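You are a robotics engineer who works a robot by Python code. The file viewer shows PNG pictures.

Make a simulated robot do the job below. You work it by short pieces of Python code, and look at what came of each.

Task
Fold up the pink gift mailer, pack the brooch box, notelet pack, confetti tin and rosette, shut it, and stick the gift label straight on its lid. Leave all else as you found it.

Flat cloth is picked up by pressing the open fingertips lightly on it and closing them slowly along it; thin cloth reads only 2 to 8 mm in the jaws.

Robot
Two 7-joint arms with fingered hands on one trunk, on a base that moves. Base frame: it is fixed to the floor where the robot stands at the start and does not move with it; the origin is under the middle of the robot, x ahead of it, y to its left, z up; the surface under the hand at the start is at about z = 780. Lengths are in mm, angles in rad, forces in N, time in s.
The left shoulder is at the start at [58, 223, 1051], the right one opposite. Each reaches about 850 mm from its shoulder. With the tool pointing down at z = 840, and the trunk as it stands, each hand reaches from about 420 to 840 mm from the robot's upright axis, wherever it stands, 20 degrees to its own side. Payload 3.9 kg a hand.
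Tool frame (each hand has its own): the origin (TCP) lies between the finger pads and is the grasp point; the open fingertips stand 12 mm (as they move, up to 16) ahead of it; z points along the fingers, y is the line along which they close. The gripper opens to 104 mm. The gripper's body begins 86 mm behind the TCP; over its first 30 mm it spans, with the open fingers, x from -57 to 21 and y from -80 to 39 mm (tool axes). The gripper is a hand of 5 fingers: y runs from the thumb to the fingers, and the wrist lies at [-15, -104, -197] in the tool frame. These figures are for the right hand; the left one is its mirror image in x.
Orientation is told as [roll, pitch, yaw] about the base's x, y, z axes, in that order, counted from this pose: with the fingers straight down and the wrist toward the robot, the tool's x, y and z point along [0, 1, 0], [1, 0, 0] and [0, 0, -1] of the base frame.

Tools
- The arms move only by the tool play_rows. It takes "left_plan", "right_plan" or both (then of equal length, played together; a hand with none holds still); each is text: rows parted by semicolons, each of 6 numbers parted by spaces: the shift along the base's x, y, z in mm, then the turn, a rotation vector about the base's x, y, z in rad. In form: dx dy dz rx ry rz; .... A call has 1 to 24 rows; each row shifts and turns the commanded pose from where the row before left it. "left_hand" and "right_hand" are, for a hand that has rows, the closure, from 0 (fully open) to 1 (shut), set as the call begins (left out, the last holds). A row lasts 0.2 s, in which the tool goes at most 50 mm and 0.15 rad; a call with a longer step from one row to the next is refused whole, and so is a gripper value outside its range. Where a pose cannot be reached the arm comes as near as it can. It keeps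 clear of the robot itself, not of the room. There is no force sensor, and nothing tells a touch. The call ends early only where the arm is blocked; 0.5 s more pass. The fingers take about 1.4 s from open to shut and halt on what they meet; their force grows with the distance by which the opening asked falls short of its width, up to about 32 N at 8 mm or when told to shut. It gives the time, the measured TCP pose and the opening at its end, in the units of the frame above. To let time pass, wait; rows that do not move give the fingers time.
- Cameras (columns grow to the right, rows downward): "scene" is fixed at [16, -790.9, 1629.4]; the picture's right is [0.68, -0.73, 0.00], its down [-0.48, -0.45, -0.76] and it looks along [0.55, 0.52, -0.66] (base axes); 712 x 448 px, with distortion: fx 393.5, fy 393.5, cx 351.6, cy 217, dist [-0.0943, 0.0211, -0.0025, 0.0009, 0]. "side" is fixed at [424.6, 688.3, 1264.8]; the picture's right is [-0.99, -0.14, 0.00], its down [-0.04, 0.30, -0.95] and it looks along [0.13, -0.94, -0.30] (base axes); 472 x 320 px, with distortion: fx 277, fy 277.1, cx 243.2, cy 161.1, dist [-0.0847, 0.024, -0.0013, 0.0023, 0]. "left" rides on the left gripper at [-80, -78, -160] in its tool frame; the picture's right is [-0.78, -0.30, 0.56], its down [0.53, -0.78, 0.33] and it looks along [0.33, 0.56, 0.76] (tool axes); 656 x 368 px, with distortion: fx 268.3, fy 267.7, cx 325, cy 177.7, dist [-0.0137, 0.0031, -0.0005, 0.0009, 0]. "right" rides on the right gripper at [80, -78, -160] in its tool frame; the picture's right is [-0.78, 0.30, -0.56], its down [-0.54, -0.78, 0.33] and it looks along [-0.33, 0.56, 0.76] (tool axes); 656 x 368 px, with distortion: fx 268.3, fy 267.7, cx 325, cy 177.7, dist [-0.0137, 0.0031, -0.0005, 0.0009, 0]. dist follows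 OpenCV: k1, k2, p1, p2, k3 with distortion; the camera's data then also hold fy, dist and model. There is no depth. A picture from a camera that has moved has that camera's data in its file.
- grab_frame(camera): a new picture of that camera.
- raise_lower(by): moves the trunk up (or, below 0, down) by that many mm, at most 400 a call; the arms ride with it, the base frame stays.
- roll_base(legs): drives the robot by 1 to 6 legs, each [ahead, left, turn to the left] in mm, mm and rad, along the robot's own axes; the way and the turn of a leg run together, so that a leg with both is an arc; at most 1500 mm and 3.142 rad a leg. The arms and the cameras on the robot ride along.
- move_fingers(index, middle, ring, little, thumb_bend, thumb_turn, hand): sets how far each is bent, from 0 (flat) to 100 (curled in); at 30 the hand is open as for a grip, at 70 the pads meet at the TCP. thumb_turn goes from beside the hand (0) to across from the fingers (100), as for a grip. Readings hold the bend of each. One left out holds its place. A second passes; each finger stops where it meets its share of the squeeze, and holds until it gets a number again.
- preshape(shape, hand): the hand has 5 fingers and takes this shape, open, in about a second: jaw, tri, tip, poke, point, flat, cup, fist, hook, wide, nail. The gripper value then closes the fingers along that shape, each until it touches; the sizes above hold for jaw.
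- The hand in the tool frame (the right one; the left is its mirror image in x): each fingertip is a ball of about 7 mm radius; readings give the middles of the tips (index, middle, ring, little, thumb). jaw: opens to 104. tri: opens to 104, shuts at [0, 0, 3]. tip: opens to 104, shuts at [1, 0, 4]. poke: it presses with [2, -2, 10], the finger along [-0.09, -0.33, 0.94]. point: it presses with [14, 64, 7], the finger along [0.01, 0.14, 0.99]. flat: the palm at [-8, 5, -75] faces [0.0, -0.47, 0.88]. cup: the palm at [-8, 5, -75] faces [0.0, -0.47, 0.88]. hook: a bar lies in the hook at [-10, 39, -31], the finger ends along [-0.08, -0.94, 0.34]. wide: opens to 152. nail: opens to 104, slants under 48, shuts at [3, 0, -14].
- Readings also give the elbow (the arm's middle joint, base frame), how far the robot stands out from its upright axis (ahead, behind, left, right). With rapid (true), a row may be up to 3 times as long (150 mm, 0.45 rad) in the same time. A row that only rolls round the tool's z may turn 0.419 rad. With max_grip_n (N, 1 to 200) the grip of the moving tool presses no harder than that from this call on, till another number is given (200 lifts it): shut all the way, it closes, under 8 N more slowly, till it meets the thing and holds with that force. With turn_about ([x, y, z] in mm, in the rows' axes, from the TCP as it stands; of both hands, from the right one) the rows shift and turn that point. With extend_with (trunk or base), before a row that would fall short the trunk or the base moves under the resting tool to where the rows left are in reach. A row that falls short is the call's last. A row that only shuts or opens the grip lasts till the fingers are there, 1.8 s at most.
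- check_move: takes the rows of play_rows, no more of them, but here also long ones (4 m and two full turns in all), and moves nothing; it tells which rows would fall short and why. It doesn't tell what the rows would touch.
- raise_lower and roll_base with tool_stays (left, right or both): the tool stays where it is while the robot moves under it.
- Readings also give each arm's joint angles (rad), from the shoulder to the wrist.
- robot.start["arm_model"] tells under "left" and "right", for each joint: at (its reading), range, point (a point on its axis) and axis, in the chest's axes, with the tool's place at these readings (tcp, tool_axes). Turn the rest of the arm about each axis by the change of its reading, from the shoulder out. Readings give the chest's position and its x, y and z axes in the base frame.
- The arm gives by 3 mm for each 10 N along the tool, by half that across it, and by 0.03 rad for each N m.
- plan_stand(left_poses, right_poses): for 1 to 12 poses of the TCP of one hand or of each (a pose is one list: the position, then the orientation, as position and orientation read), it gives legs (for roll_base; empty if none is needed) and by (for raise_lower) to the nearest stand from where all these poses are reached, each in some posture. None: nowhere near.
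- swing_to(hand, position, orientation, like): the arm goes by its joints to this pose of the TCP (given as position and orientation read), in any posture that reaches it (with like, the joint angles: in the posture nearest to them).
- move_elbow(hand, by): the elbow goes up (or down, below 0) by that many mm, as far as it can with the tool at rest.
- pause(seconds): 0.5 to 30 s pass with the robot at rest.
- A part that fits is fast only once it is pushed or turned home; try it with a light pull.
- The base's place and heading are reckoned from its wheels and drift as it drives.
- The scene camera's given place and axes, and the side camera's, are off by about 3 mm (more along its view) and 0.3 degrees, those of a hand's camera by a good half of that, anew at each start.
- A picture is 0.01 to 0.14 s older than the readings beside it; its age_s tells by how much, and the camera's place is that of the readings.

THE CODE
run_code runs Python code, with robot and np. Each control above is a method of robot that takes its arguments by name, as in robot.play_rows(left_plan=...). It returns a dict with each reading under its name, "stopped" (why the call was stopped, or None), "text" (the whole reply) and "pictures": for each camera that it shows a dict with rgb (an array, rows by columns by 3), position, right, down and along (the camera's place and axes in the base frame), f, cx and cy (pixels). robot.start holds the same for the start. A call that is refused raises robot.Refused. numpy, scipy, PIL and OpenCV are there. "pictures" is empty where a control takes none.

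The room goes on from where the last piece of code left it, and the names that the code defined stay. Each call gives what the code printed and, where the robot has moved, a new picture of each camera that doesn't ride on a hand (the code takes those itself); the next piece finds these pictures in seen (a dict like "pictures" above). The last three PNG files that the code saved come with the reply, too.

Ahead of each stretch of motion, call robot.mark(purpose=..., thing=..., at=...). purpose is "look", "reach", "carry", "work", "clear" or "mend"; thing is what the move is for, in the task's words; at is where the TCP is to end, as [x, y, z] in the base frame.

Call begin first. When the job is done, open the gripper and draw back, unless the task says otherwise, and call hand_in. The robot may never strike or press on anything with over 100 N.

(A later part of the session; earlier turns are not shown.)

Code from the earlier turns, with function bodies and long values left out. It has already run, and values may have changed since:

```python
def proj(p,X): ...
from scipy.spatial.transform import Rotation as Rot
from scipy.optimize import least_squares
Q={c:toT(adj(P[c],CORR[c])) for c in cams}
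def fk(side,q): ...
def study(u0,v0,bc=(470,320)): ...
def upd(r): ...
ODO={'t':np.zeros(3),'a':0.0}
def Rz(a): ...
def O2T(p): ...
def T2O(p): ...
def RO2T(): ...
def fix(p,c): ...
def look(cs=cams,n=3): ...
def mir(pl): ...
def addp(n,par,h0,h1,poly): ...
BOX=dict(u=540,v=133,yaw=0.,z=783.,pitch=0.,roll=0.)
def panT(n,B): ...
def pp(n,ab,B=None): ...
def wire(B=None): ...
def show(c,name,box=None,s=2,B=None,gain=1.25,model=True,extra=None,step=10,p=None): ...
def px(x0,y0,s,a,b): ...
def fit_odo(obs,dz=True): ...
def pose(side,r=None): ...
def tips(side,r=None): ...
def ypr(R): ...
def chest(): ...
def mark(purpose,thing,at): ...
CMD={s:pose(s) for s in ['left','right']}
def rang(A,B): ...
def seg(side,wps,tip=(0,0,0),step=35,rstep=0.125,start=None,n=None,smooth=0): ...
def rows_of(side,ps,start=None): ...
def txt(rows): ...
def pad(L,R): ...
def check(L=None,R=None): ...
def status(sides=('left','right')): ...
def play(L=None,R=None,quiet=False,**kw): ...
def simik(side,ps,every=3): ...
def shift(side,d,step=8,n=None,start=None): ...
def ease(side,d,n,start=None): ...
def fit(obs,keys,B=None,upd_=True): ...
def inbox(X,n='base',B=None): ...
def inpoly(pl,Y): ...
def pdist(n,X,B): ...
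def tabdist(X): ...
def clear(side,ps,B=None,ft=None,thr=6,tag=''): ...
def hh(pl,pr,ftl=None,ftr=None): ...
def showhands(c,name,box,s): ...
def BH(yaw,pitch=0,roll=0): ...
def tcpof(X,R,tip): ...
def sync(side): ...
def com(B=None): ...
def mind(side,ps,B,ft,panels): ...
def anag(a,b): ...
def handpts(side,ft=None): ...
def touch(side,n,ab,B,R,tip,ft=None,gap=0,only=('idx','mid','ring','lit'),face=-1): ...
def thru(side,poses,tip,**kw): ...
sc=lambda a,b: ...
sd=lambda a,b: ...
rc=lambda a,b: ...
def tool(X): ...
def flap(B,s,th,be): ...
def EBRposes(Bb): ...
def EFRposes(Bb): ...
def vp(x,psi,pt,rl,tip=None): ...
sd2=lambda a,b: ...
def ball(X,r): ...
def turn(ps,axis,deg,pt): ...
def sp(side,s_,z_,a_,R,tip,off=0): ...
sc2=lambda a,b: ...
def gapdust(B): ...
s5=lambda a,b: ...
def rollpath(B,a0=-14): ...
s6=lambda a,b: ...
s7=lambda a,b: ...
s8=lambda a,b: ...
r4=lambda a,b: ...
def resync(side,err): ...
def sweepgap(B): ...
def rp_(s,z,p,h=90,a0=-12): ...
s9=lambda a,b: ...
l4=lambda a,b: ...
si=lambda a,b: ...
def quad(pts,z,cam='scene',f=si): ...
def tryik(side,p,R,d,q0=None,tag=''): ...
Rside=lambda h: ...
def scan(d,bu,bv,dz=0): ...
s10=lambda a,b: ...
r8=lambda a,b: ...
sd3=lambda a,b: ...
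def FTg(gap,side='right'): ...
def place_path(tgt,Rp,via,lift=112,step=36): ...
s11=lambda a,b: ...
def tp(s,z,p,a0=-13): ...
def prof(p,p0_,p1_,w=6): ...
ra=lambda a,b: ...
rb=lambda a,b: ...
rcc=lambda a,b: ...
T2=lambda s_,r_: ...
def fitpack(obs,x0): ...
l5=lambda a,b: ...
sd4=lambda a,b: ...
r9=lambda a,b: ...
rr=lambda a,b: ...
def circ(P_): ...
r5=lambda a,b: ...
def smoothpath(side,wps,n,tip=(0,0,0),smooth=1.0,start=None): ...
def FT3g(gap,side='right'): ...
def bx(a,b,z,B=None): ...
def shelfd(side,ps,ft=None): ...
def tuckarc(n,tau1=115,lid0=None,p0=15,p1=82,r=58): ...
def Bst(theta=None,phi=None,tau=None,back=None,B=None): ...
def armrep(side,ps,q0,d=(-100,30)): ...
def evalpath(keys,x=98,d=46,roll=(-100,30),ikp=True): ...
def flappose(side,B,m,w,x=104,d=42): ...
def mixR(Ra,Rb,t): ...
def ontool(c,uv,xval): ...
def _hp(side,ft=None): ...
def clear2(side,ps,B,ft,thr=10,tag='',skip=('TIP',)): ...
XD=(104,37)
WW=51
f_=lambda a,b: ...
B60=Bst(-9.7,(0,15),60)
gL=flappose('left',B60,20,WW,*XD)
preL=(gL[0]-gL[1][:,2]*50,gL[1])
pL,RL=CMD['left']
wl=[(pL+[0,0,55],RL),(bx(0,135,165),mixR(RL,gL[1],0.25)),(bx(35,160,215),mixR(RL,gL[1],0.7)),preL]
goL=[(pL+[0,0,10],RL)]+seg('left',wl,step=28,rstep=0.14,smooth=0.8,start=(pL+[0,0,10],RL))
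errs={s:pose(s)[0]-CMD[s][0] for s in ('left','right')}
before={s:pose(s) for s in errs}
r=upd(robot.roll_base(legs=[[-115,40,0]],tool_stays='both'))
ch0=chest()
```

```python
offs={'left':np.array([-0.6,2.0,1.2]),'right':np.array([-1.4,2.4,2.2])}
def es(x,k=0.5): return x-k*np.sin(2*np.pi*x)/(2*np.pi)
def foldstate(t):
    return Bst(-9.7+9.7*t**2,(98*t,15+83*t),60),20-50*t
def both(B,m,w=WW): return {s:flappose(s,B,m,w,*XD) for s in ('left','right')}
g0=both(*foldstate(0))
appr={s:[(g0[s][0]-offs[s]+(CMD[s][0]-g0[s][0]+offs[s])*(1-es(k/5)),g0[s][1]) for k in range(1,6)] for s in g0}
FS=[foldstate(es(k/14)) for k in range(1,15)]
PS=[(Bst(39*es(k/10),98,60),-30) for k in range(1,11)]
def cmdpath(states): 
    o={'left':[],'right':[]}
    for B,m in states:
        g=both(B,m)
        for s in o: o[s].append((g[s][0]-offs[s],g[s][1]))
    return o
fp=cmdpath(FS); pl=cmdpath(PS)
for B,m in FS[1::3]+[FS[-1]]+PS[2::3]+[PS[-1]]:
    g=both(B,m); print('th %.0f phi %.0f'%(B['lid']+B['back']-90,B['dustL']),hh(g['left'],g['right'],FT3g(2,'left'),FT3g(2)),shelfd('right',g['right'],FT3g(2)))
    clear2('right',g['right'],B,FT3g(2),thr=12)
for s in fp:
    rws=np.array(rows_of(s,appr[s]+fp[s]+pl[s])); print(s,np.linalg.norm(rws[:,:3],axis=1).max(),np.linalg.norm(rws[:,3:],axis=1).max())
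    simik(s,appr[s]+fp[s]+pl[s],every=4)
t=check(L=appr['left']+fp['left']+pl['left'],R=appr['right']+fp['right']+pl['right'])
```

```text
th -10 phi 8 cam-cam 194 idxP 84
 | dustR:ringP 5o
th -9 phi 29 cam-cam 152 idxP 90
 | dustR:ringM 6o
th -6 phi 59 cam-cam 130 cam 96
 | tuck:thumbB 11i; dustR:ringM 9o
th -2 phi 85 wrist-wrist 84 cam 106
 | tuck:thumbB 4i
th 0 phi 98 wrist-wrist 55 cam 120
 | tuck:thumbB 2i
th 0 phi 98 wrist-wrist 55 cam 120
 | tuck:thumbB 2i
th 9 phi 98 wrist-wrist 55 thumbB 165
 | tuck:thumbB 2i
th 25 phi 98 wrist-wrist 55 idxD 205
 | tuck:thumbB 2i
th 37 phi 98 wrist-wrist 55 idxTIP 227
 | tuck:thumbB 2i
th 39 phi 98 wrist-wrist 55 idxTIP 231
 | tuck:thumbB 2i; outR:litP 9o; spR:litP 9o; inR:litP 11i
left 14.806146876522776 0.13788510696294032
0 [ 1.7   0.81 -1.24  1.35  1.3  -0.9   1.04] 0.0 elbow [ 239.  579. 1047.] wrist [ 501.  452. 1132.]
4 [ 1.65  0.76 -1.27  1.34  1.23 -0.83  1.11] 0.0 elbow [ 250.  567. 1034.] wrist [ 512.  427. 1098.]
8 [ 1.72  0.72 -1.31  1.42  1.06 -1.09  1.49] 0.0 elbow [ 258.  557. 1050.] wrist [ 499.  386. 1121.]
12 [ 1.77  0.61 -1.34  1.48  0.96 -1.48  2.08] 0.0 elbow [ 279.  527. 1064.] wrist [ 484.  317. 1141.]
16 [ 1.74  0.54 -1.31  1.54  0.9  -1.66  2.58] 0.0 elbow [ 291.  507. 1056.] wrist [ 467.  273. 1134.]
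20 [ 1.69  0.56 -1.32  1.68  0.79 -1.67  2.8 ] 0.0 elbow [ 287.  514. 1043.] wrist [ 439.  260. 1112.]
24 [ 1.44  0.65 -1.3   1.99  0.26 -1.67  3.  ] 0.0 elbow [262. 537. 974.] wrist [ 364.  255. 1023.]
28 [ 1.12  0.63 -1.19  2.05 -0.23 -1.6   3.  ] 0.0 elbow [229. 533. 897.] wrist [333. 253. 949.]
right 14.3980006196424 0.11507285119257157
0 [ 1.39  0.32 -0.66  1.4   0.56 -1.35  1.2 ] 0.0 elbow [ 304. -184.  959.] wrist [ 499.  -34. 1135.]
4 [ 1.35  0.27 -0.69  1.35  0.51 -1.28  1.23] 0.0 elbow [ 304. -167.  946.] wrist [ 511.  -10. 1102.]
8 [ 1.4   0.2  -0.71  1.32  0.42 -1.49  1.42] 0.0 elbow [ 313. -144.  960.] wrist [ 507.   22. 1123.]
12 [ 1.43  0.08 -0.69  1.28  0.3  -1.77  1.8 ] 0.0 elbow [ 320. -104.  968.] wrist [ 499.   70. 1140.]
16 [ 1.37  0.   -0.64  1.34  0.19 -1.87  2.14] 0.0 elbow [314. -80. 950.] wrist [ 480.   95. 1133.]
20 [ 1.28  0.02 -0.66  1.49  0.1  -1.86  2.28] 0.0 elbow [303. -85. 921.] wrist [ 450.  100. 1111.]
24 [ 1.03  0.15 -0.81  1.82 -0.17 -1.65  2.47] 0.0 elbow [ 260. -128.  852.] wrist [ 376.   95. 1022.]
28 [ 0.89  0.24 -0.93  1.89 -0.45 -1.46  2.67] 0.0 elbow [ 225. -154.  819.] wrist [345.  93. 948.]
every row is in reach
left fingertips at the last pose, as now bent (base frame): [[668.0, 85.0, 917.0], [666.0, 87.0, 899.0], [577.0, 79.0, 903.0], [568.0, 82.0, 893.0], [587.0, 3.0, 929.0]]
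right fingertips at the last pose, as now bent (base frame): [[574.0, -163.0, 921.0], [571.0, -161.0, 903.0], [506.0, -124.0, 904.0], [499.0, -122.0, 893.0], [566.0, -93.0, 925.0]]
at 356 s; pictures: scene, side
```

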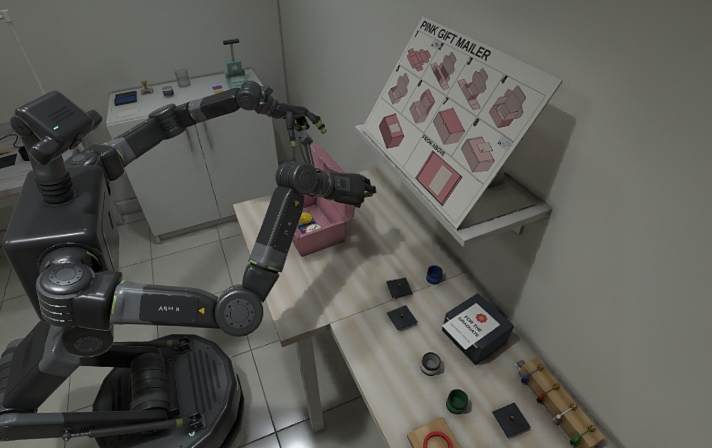

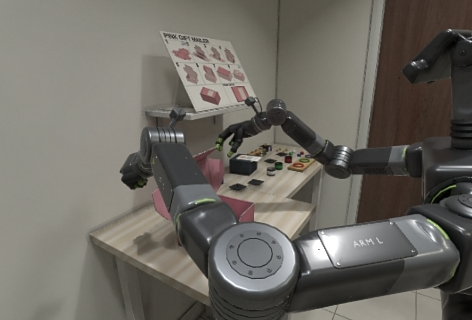

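```python
H,r,nm=handpts('right',FT3g(2))
for xd,w,m in [((104,37),51,-30),((104,37),46,-30),((104,37),46,-33),((102,36),46,-32),((104,35),43,-32),((104,37),42,-32)]:
    B=Bst(39,98,60); ps=flappose('right',B,m,w,*xd); X=H@ps[1].T+ps[0]; d,Y=pdist('tuck',X,B); d=d-r-.8; i=d.argmin()
    print(xd,w,m,nm[i],d[i].round(1),Y[i].round(),r[i],hh(flappose('left',B,m,w,*xd),ps,FT3g(2,'left'),FT3g(2)))
    clear2('right',ps,B,FT3g(2),thr=12)
    B=Bst(-9.7,15,60); clear2('right',flappose('right',B,20,w,*xd),B,FT3g(2),thr=12)
```

```text
(104, 37) 51 -30 thumbB 1.7 [367. -89.  13.] 15.0 wrist-wrist 55
 | tuck:thumbB 2i; outR:litP 9o; spR:litP 9o; inR:litP 11i
 | dustR:ringP 4o
(104, 37) 46 -30 thumbB 7.0 [357. -84.  22.] 14.0 wrist-wrist 51
 | tuck:thumbB 7i; earFR:litP 10o; outR:litP 6o; spR:litP 6o; inR:litP 9i
 | dustR:ringP 4o
(104, 37) 46 -33 thumbB 7.3 [358. -88.  22.] 14.0 wrist-wrist 75
 | tuck:thumbB 7i; earFR:litP 10o; outR:litP 6o; spR:litP 6o; inR:litP 9i
 | dustR:ringP 4o
(102, 36) 46 -32 thumbB 8.3 [356. -87.  23.] 14.0 wrist-wrist 67
 | tuck:thumbB 8i; earFR:litP 9o; outR:litP 5o; spR:litP 5o; inR:litP 9i
 | dustR:ringP 3o
(104, 35) 43 -32 thumbB 9.1 [357. -86.  24.] 14.0 wrist-wrist 65
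 | tuck:thumbB 9i; earFR:litP 10o; outR:litP 6o; spR:litP 6o; inR:litP 9i
 | dustR:ringP 2o
(104, 37) 42 -32 thumbB 11.3 [359. -86.  26.] 14.0 wrist-wrist 64
 | front:litD 10i; tuck:thumbB 11i; earFR:litP 8o; outR:litP 4o; spR:litP 4o; inR:litP 8i
 | dustR:ringP 4o
at 356 s; pictures: none, as the robot has not moved
```

```python
WW=46
def foldstate(t): return Bst(-9.7+9.7*t**2,(98*t,15+83*t),60),20-51*t
def both(B,m,w=None): return {s:flappose(s,B,m,w or WW,*XD) for s in ('left','right')}
g0=both(*foldstate(0))
appr={s:smoothpath(s,[(g0[s][0]-offs[s],g0[s][1])],5) for s in g0}
mark('reach','dust flaps of the pink gift mailer',appr['right'][-1][0])
play(L=appr['left'],R=appr['right'],left_hand=0.6,right_hand=0.6,max_grip_n=16)
look()
show('left','a.png',box=(250,130,480,330),s=4,gain=1.3)
show('right','b.png',box=(176,130,406,330),s=4,gain=1.3)
print(inbox(np.array(tips('left')),'dustL').round(1)[[0,1,4]]); print(inbox(np.array(tips('right')),'dustR').round(1)[[0,1,4]])
```

```text
left tcp [662.6 333.9 966. ] [ 17.7   4.8 -43.3] err [-0.9  2.   1.8] [ 0.1  0.1 -0. ] q [ 1.61  0.79 -1.23  1.37  1.25 -0.79  1.14] gap 40.4 bend [56.0, 55.0, 95.0, 97.0, 55.0, 100.0]
   tips [[690.0, 333.6, 970.8], [686.7, 346.8, 960.3], [636.7, 385.0, 988.2], [632.6, 395.8, 986.1], [637.9, 323.8, 962.1]]
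right tcp [671.7  63.4 968.2] [-24.2   5.6  41.2] err [-1.1  2.8  3.3] [0.2 0.  0.3] q [ 1.31  0.27 -0.65  1.39  0.5  -1.25  1.28] gap 40.0 bend [54.0, 54.0, 95.0, 96.0, 55.0, 100.0]
   tips [[700.3, 60.7, 974.0], [695.0, 47.8, 962.0], [640.3, 17.3, 992.7], [634.5, 6.1, 990.8], [646.8, 76.6, 963.5]]
[[265.1 134.1 -24.9]
 [254.4 147.5 -24.3]
 [247.9 127.9  25.6]]
[[ 267.  -133.2  -26.5]
 [ 254.1 -146.3  -25.9]
 [ 248.  -127.4   26.6]]
at 357 s; pictures: scene, side, a.png, b.png
```

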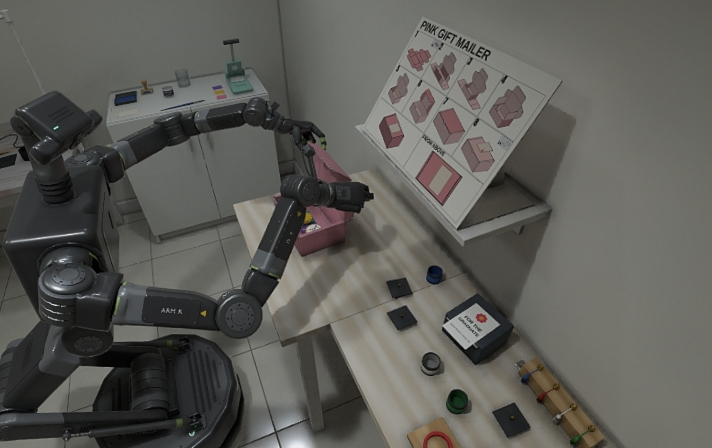

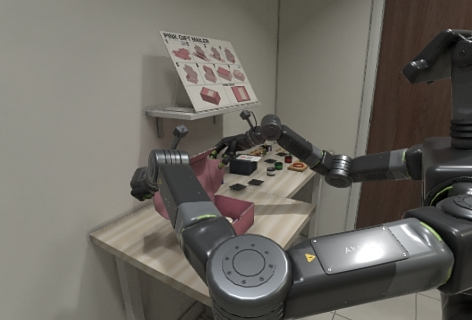

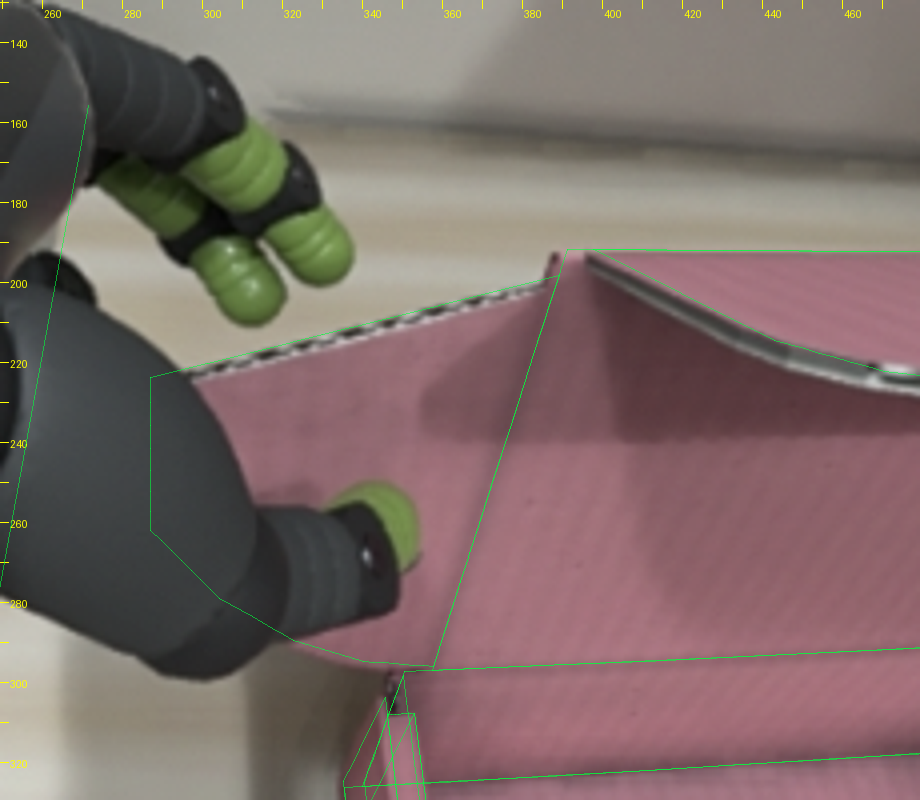

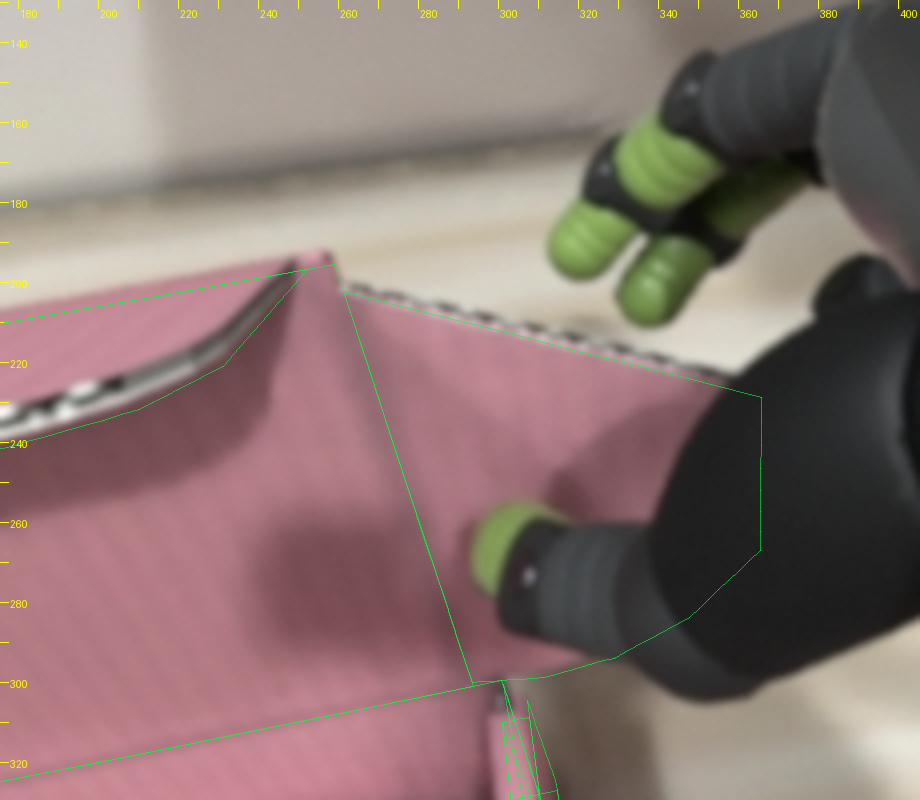

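```python
FS=[foldstate(es(k/15)) for k in range(1,16)]
fp=cmdpath(FS)
mark('work','dust flaps of the pink gift mailer',fp['right'][-1][0])
play(L=[CMD['left']],R=[CMD['right']],left_hand=1.0,right_hand=1.0,max_grip_n=16)
print(inbox(np.array(tips('left')),'dustL').round(1)[[0,1,4]]); print(inbox(np.array(tips('right')),'dustR').round(1)[[0,1,4]])
look(['left','right'])
show('left','a.png',box=(250,130,480,330),s=4,gain=1.3)
show('right','b.png',box=(176,130,406,330),s=4,gain=1.3)
```

```text
left tcp [662.3 333.8 966. ] [ 17.6   4.9 -43.3] err [-1.2  1.8  1.8] [ 0.1 -0.  -0.1] q [ 1.61  0.79 -1.23  1.37  1.25 -0.79  1.13] gap 0.1 bend [69.0, 71.0, 98.0, 99.0, 69.0, 100.0]
   tips [[666.8, 324.0, 969.6], [665.0, 339.7, 956.4], [635.1, 386.8, 992.0], [631.0, 398.8, 988.7], [653.7, 328.8, 962.9]]
right tcp [671.4  63.6 968. ] [-24.2   5.6  41.2] err [-1.4  3.   3.1] [0.2 0.1 0.3] q [ 1.31  0.27 -0.66  1.39  0.5  -1.25  1.28] gap 0.0 bend [70.0, 70.0, 99.0, 100.0, 70.0, 100.0]
   tips [[680.4, 69.3, 971.3], [676.6, 55.6, 960.4], [638.3, 14.0, 996.8], [634.6, 1.8, 994.3], [667.2, 68.0, 965.3]]
[[260.1 126.   -1.7]
 [247.  141.9  -3.1]
 [251.4 131.8   9.8]]
[[ 261.1 -128.5   -6.1]
 [ 249.6 -142.2   -6.8]
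 [ 253.  -132.     5.5]]
at 360 s; pictures: scene, side, a.png, b.png
```

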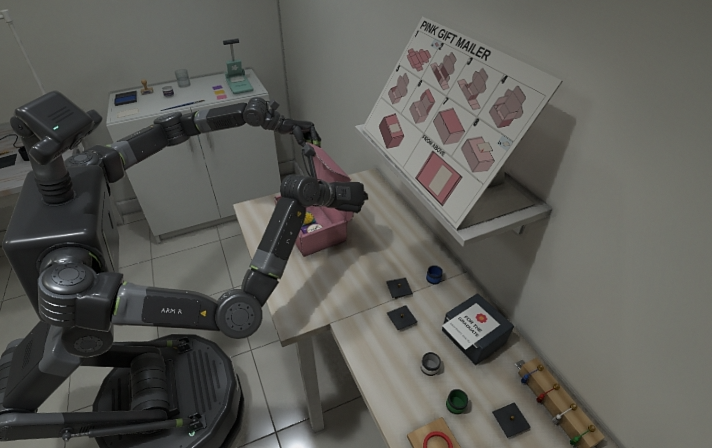

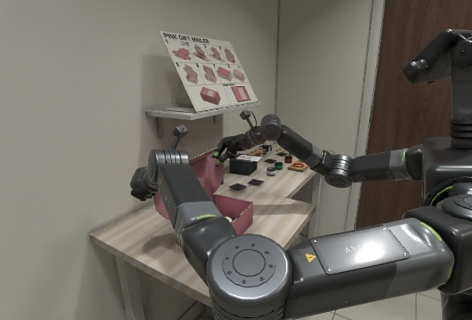

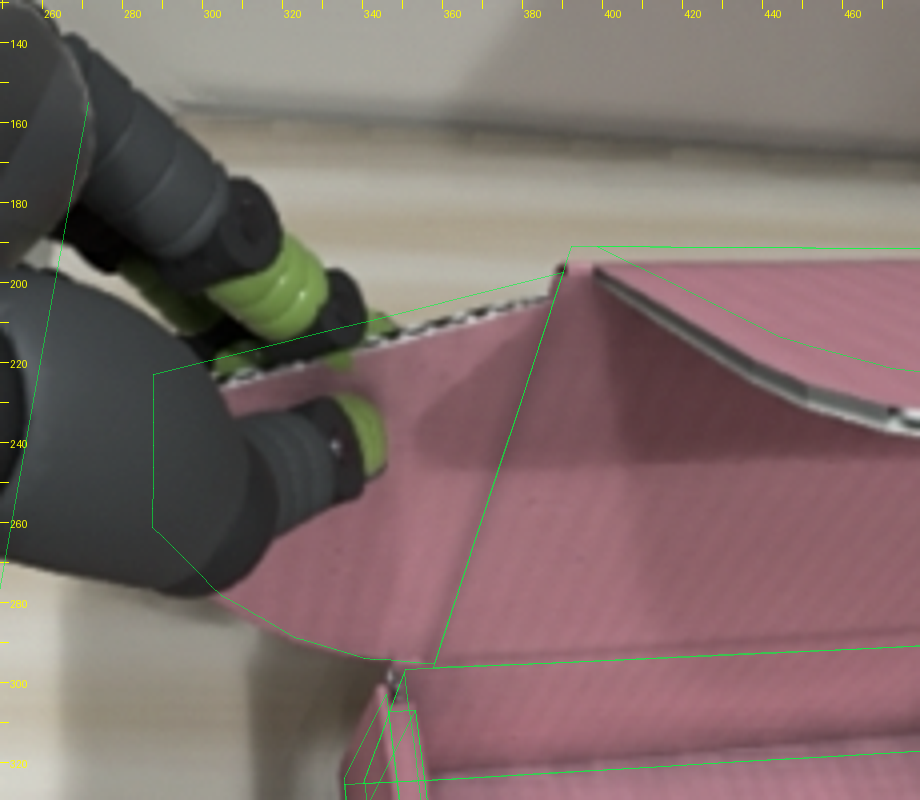

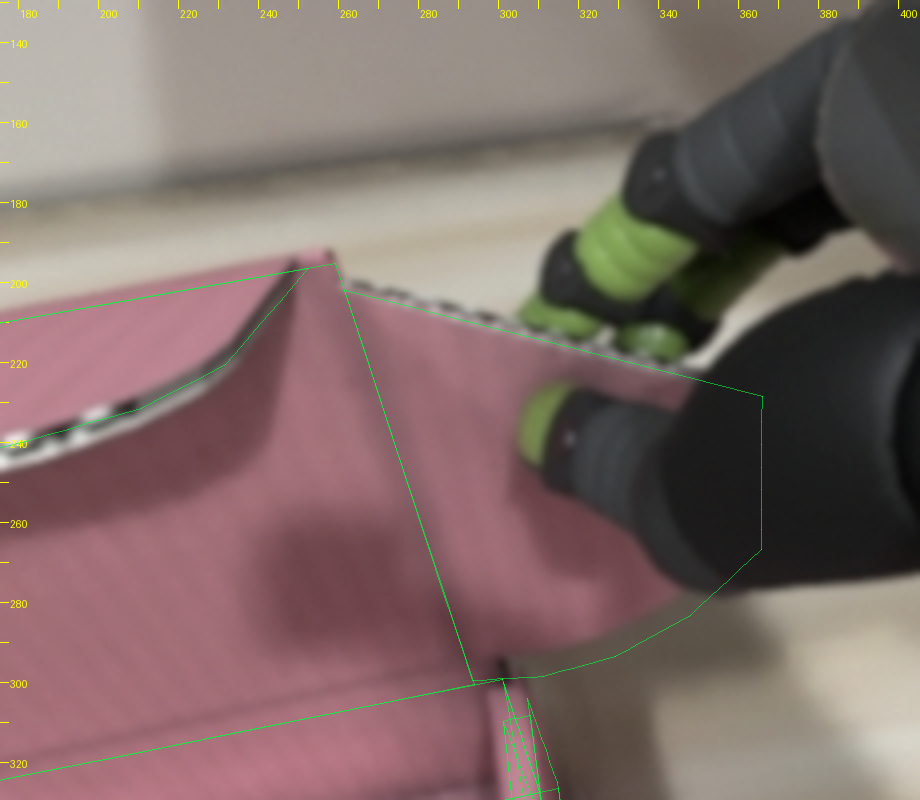

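```python
look(['scene','side'])
show('left','a.png',box=(320,170,656,368),s=3,gain=1.3)
show('right','b.png',box=(0,170,336,368),s=3,gain=1.3)
show('scene','c.png',box=(260,170,370,270),s=8)
```

```text
at 360 s; pictures: a.png, b.png, c.png
```

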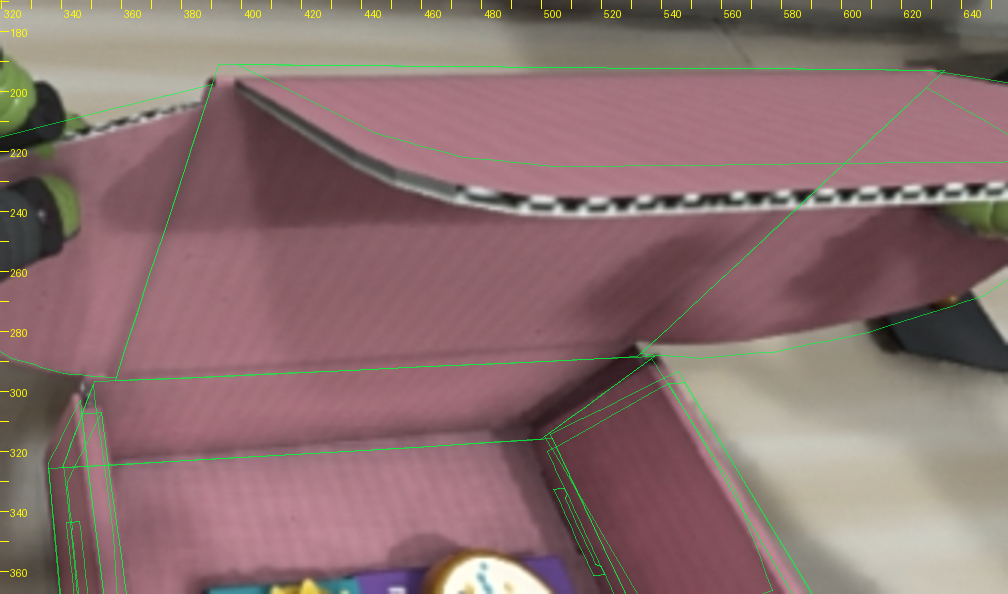

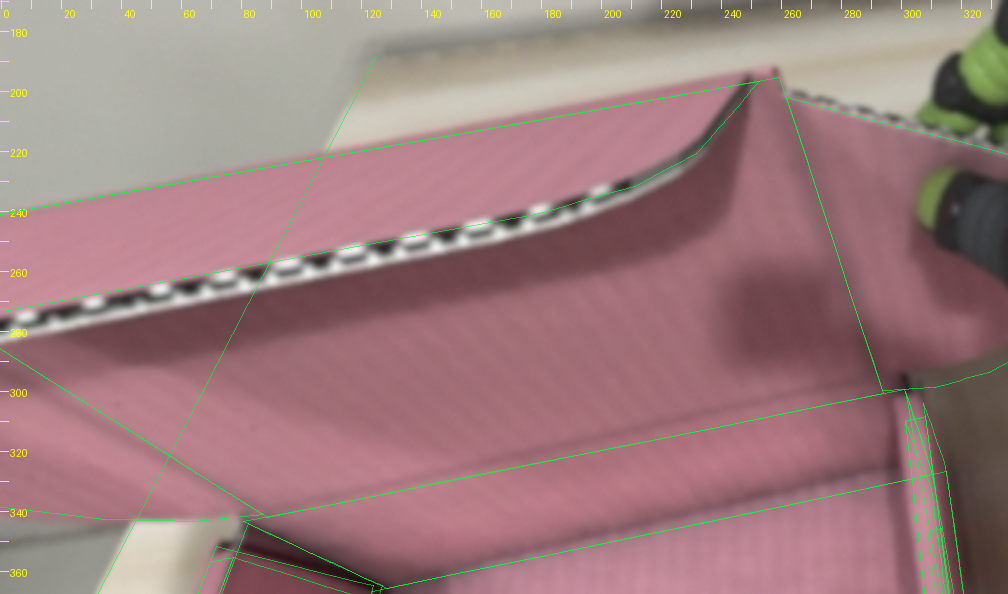

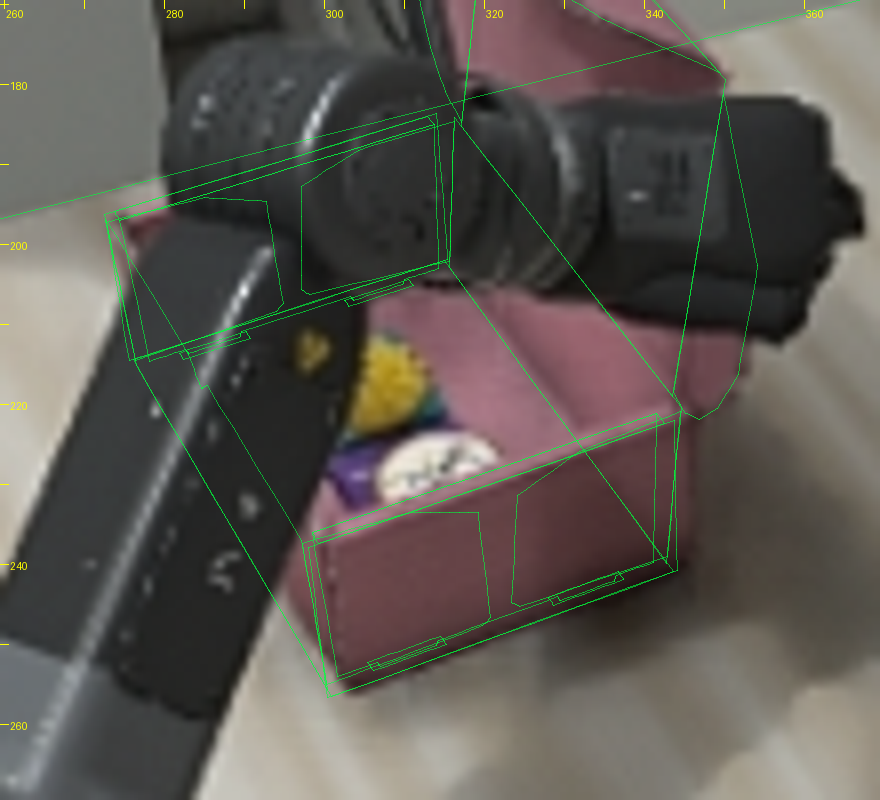

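```python
fl=lambda a,b: px(320,170,3,a,b); fr=lambda a,b: px(0,170,3,a,b)
obs=[('left',fl(212,78),'lid',(288,97)),('left',fl(940,73),'lid',(288,-97)),('left',fl(78,396),'spL',(69,185.7,-1.3)),('left',fl(655,357),'spR',(69,-194.8,-1.3)),('left',fl(636,345),'lid',(149,-99)),
     ('right',fr(777,67),'lid',(288,-97)),('right',fr(895,393),'spR',(69,-194.8,-1.3)),('right',fr(922,391),'spR',(69,-185.7,-1.3)),('right',fr(222,541),'spL',(69,194.8,-1.3)),
     ('scene',px(260,170,8,700,556),'base',(73,-110.8,-1)),('scene',px(260,170,8,345,690),'base',(-73,-110.8,-1)),('scene',px(260,170,8,727,76),'lid',(288,-97))]
fit(obs,['u','v','yaw','lid'])
for s,n in (('left','dustL'),('right','dustR')):
    T_=np.array(tips(s)); c=(T_[0]+T_[1])/4+T_[4]/2; y=inbox(c,'lid'); print(s,y.round(1),'d',np.hypot(abs(y[1])-97,y[2]).round(1),'phi',np.degrees(np.arctan2(y[2],abs(y[1])-97)).round(1),'tool',((c-pose(s)[0])@pose(s)[1]).round(1))
```

```text
{'u': 582.7, 'v': 191.4, 'yaw': 5.0, 'lid': -1.2} res [1.8, -2.1, 0.4, -2.6, -1.2, 1.5, -0.6, 1.2, -2.7, -3.1, -1.4, 2.0, 0.2, 1.1, 0.4, -0.3, 5.1, 0.1, -0.5, 1.3, 0.7, 1.0, -0.1, -0.2]
left [252.1 131.7   1.9] d 34.7 phi 3.1 tool [ 0.  -3.6  3.7]
right [ 253.5 -133.6   12.2] d 38.5 phi 18.5 tool [-0.1  0.4  3.2]
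at 360 s; pictures: none, as the robot has not moved
```

```python
XDs={'left':(103,35.5),'right':(104.5,38)}
def foldstate(t): return Bst(-6.7+6.7*t**2,(3+95*t,18+80*t),60),(17-48*t)
def both(B,m,w=None): return {s:flappose(s,B,m,w or WW,*XDs[s]) for s in ('left','right')}
def blend(side,path,start_nom):
    dp=CMD[side][0]-start_nom[0]; dR=Rot.from_matrix(CMD[side][1]@start_nom[1].T).as_rotvec(); n=len(path)
    print(side,'blend',dp.round(1),np.degrees(dR).round(1))
    return [(p+dp*(1-min(1,(k+1)/(0.7*n))),Rot.from_rotvec(dR*(1-min(1,(k+1)/(0.7*n)))).as_matrix()@R) for k,(p,R) in enumerate(path)]
FS=[foldstate(es(k/15)) for k in range(1,16)]
fp=cmdpath(FS); s0=cmdpath([foldstate(0)])
fp={s:blend(s,fp[s],s0[s][0]) for s in fp}
mark('work','dust flaps of the pink gift mailer',fp['right'][-1][0])
play(L=fp['left'],R=fp['right'])
BOX.update(FS[-1][0])
look()
show('left','a.png',s=1.5,gain=1.3)
show('right','b.png',s=1.5,gain=1.3)
show('side','c.png',box=(140,110,290,270),s=6)
```

```text
left blend [4.2 0.7 0. ] [-0.1  0.8 -2. ]
right blend [-0.7 -0.7 -1. ] [-0.5  0.9 -0.1]
left tcp [615.5 292.1 966.6] [ 81.3 -20.9 -48.2] err [-0.8  5.9  2.3] [0.9 0.  0.9] q [ 1.68  0.55 -1.28  1.62  0.75 -1.69  2.76] gap 0.1 bend [70.0, 71.0, 100.0, 100.0, 68.0, 100.0]
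   tips [[625.2, 294.7, 968.9], [612.4, 294.8, 956.9], [551.5, 307.3, 990.5], [538.9, 306.5, 986.7], [616.5, 281.8, 969.7]]
right tcp [630.6  95.9 969. ] [-71.6 -20.9  48.2] err [-0.3 -3.6  4.2] [-0.9 -0.1 -1.2] q [ 1.42  0.12 -0.86  1.42  0.32 -1.79  2.41] gap 0.0 bend [70.0, 70.0, 100.0, 100.0, 70.0, 100.0]
   tips [[640.8, 91.8, 970.3], [629.1, 91.2, 959.2], [569.9, 70.9, 993.5], [556.9, 69.3, 989.2], [631.4, 103.1, 970.3]]
at 363 s; pictures: scene, side, a.png, b.png, c.png
```

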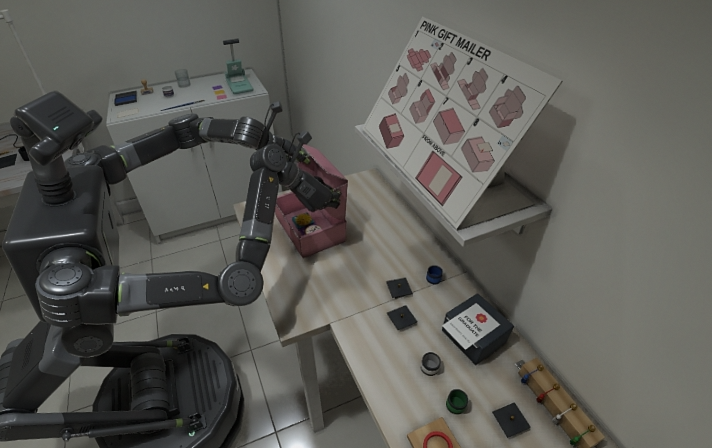

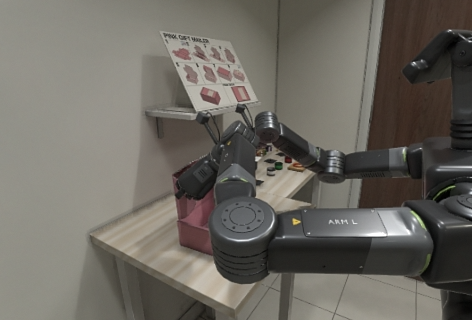

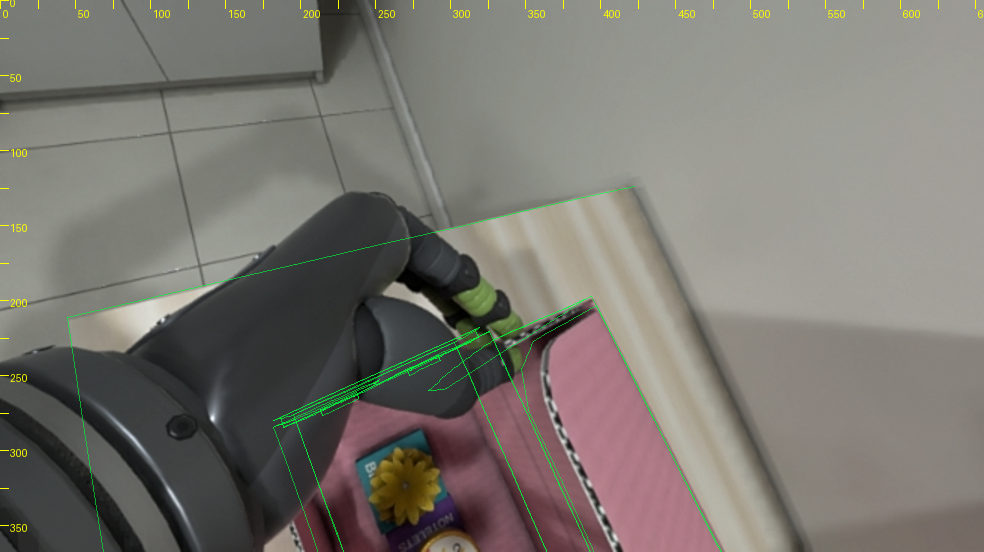

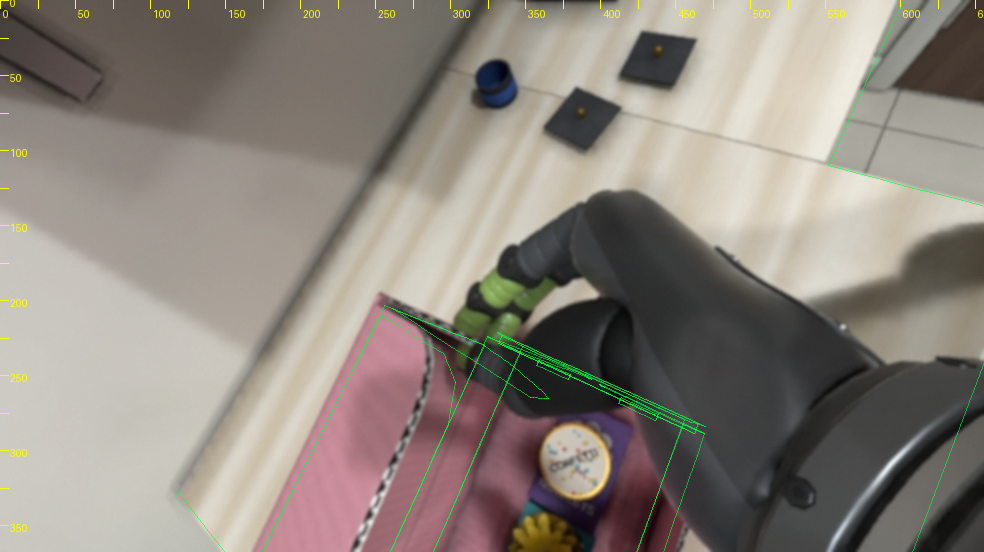

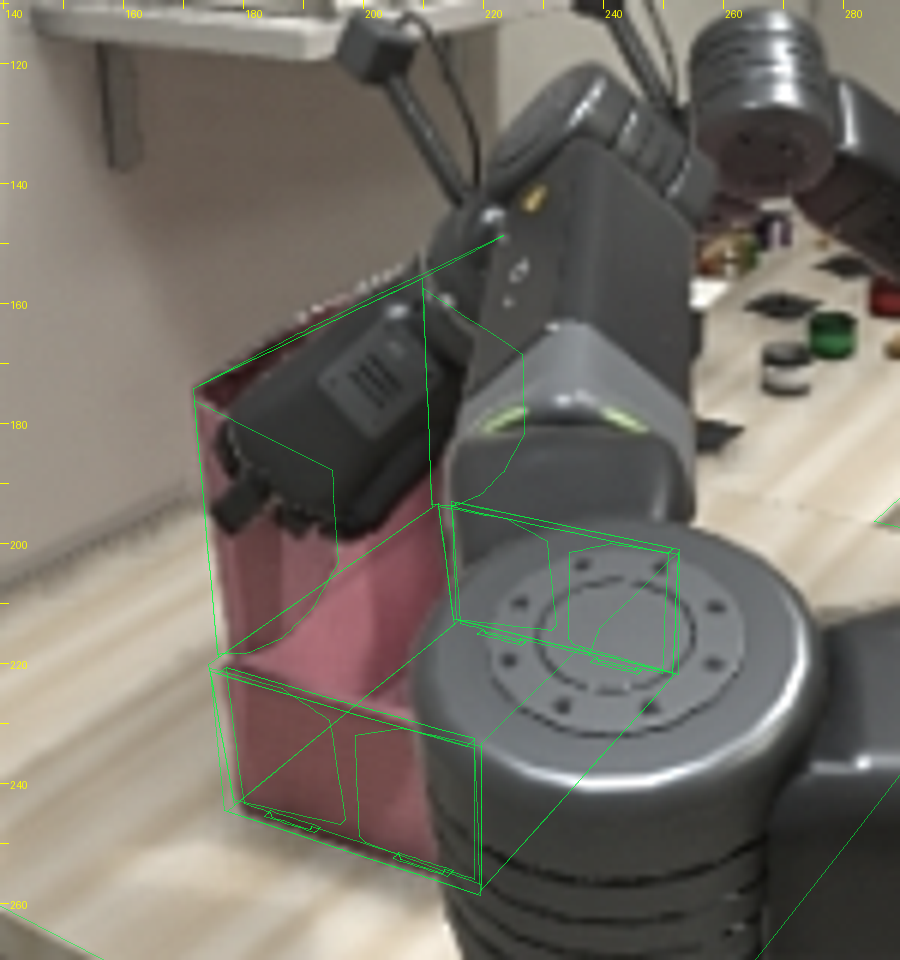

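```python
BOX['tuck']=52
show('left','a.png',box=(170,170,500,368),s=3,gain=1.5)
show('right','b.png',box=(156,170,486,368),s=3,gain=1.5)
show('scene','c.png',box=(260,160,370,270),s=8,gain=1.5)
print(inbox(np.array(tips('left')),'lid').round(1)[[0,1,4]]); print(inbox(np.array(tips('right')),'lid').round(1)[[0,1,4]])
```

```text
[[257.6  99.2  27.4]
 [245.5 100.4  40.1]
 [258.3  87.1  37.2]]
[[ 258.9 -104.3   29.5]
 [ 247.9 -103.8   41.3]
 [ 259.   -92.2   37.9]]
at 363 s; pictures: a.png, b.png, c.png
```

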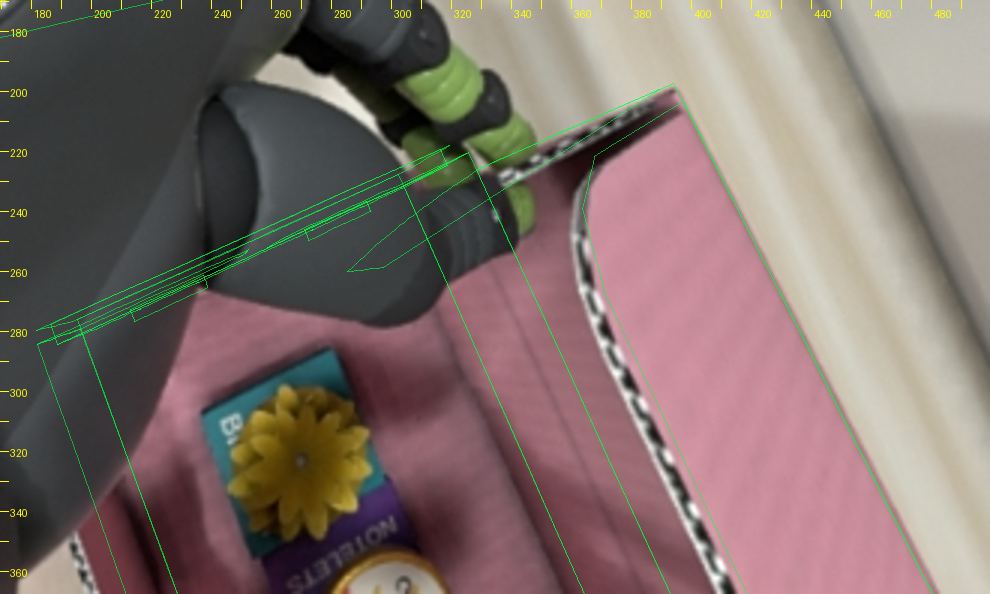

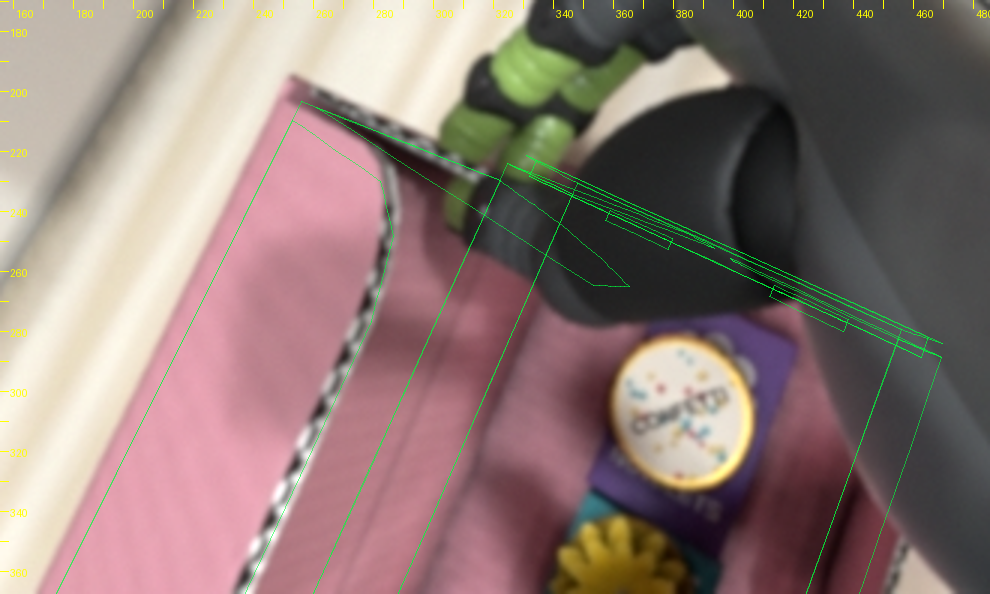

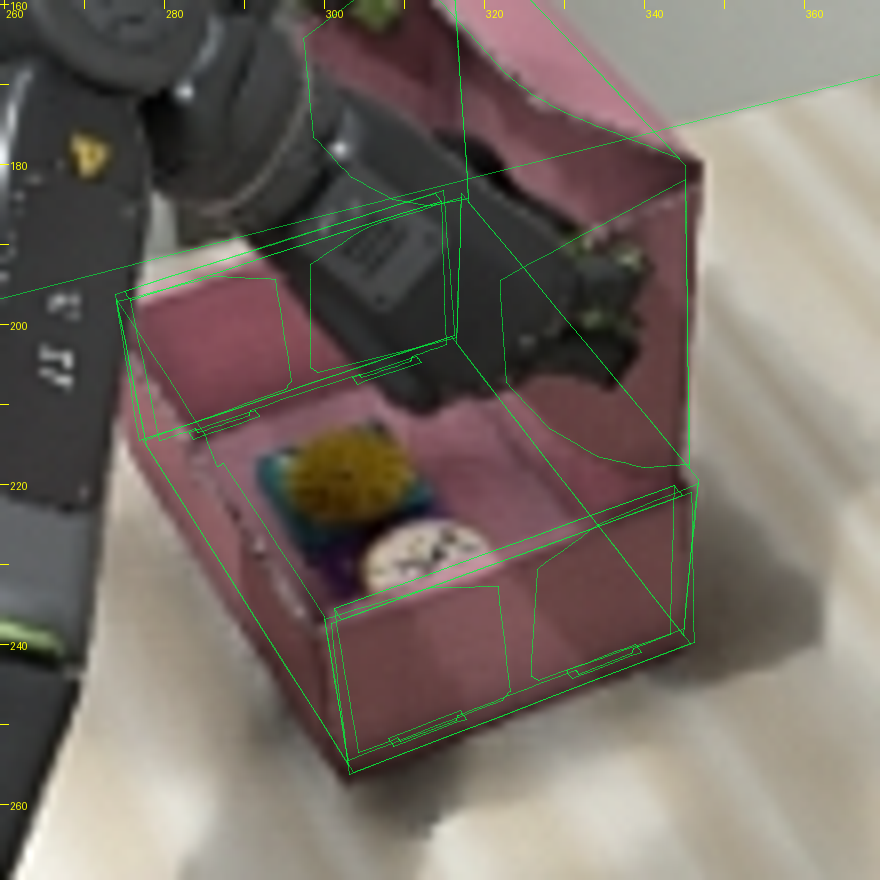

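```python
def fit2(obs,lines,keys,B=None,upd_=True,prior={}):
    B=dict(B or BOX)
    def f(x):
        C={**B,**dict(zip(keys,x))}; r=[proj(Q[c],pp(n,ab,C))[0]-uv for c,uv,n,ab in obs]
        for c,uv,n,ab0,ab1 in lines:
            Y=proj(Q[c],np.linspace(pp(n,ab0,C),pp(n,ab1,C),24)); i=np.clip(np.argmin(np.linalg.norm(Y-uv,axis=1)),0,22)
            e=Y[i+1]-Y[i]; e/=np.linalg.norm(e); v=np.array(uv)-Y[i]; r.append([e[0]*v[1]-e[1]*v[0]])
        for k,(m_,s_) in prior.items(): r.append([(C[k]-m_)/s_])
        return np.concatenate(r)
    s=least_squares(f,[B[k] for k in keys],loss='soft_l1',diff_step=None); out={k:float(v) for k,v in zip(keys,s.x.round(1))}
    print(out,'res',f(s.x).round(1).tolist())
    if upd_: BOX.update(out)
    return out
fl=lambda a,b: px(170,170,3,a,b); fr=lambda a,b: px(156,170,3,a,b); fs=lambda a,b: px(260,160,8,a,b)
obs=[('left',fl(680,88),'lid',(289,97,-1)),('right',fr(290,73),'lid',(289,-97,-1)),('scene',fs(702,160),'lid',(289,-97,-1)),('scene',fs(345,785),'base',(-73,-110.8,-1)),('scene',fs(692,650),'base',(73,-110.8,-1))]
lines=[('left',fl(560,440),'lid',(149,-97,1),(149,97,1)),('left',fl(628,590),'lid',(149,-97,1),(149,97,1)),('right',fr(430,375),'lid',(149,-97,1),(149,97,1)),('right',fr(330,590),'lid',(149,-97,1),(149,97,1)),
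 ('left',fl(440,310),'base',(70,-104,1),(70,104,1)),('left',fl(562,590),'base',(70,-104,1),(70,104,1)),('right',fr(530,335),'base',(70,-104,1),(70,104,1)),('right',fr(425,590),'base',(70,-104,1),(70,104,1)),
 ('left',fl(82,565),'front',(-149.5,-105),(-149.5,105)),('right',fr(897,570),'front',(-149.5,-105),(-149.5,105)),
 ('left',fl(515,175),'dustL',(282,97),(257,166)),('right',fr(475,172),'dustR',(282,-97),(257,-166)),
 ('left',fl(660,460),'tuck',(360,-76),(360,76)),('right',fr(305,455),'tuck',(360,-76),(360,76))]
fit2(obs,lines,['u','v','yaw','back','lid','dustL','dustR','tuck','front'])
print(inbox(np.array(tips('left')),'dustL').round(1)[[0,1,4]]); print(inbox(np.array(tips('right')),'dustR').round(1)[[0,1,4]])
for s,n in (('left','dustL'),('right','dustR')):
    T_=np.array(tips(s)); c=(T_[0]+T_[1])/4+T_[4]/2; y=inbox(c,'lid'); print(s,y.round(1),'d',np.hypot(abs(y[1])-97,y[2]).round(1),'phi',np.degrees(np.arctan2(y[2],abs(y[1])-97)).round(1),'tool',((c-pose(s)[0])@pose(s)[1]).round(1))
show('left','a.png',box=(170,170,500,368),s=3,gain=1.5)
show('right','b.png',box=(156,170,486,368),s=3,gain=1.5)
show('scene','c.png',box=(260,160,370,270),s=8,gain=1.5)
```

```text
{'u': 575.9, 'v': 186.5, 'yaw': 6.3, 'back': 86.0, 'lid': -0.5, 'dustL': 90.5, 'dustR': 91.9, 'tuck': 58.7, 'front': 88.0} res [0.5, 1.1, -0.4, 3.5, -0.2, 0.4, 0.1, 1.0, -0.5, 0.5, -3.0, -4.1, 3.1, 5.9, 1.1, -1.3, -0.3, 0.0, 0.6, -0.6, -0.0, 0.0, -1.5, 1.5]
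[[255.8 121.3  -5.3]
 [242.8 133.   -6.9]
 [255.8 131.4   6.4]]
[[ 256.7 -128.    -5.3]
 [ 244.7 -138.8   -4.9]
 [ 256.1 -136.5    6.7]]
left [252.6  96.6  32.3] d 32.3 phi 90.8 tool [-0.7 -3.1  3.1]
right [253.4 -94.9  37.9] d 37.9 phi 93.1 tool [0.8 0.  3.2]
at 363 s; pictures: a.png, b.png, c.png
```

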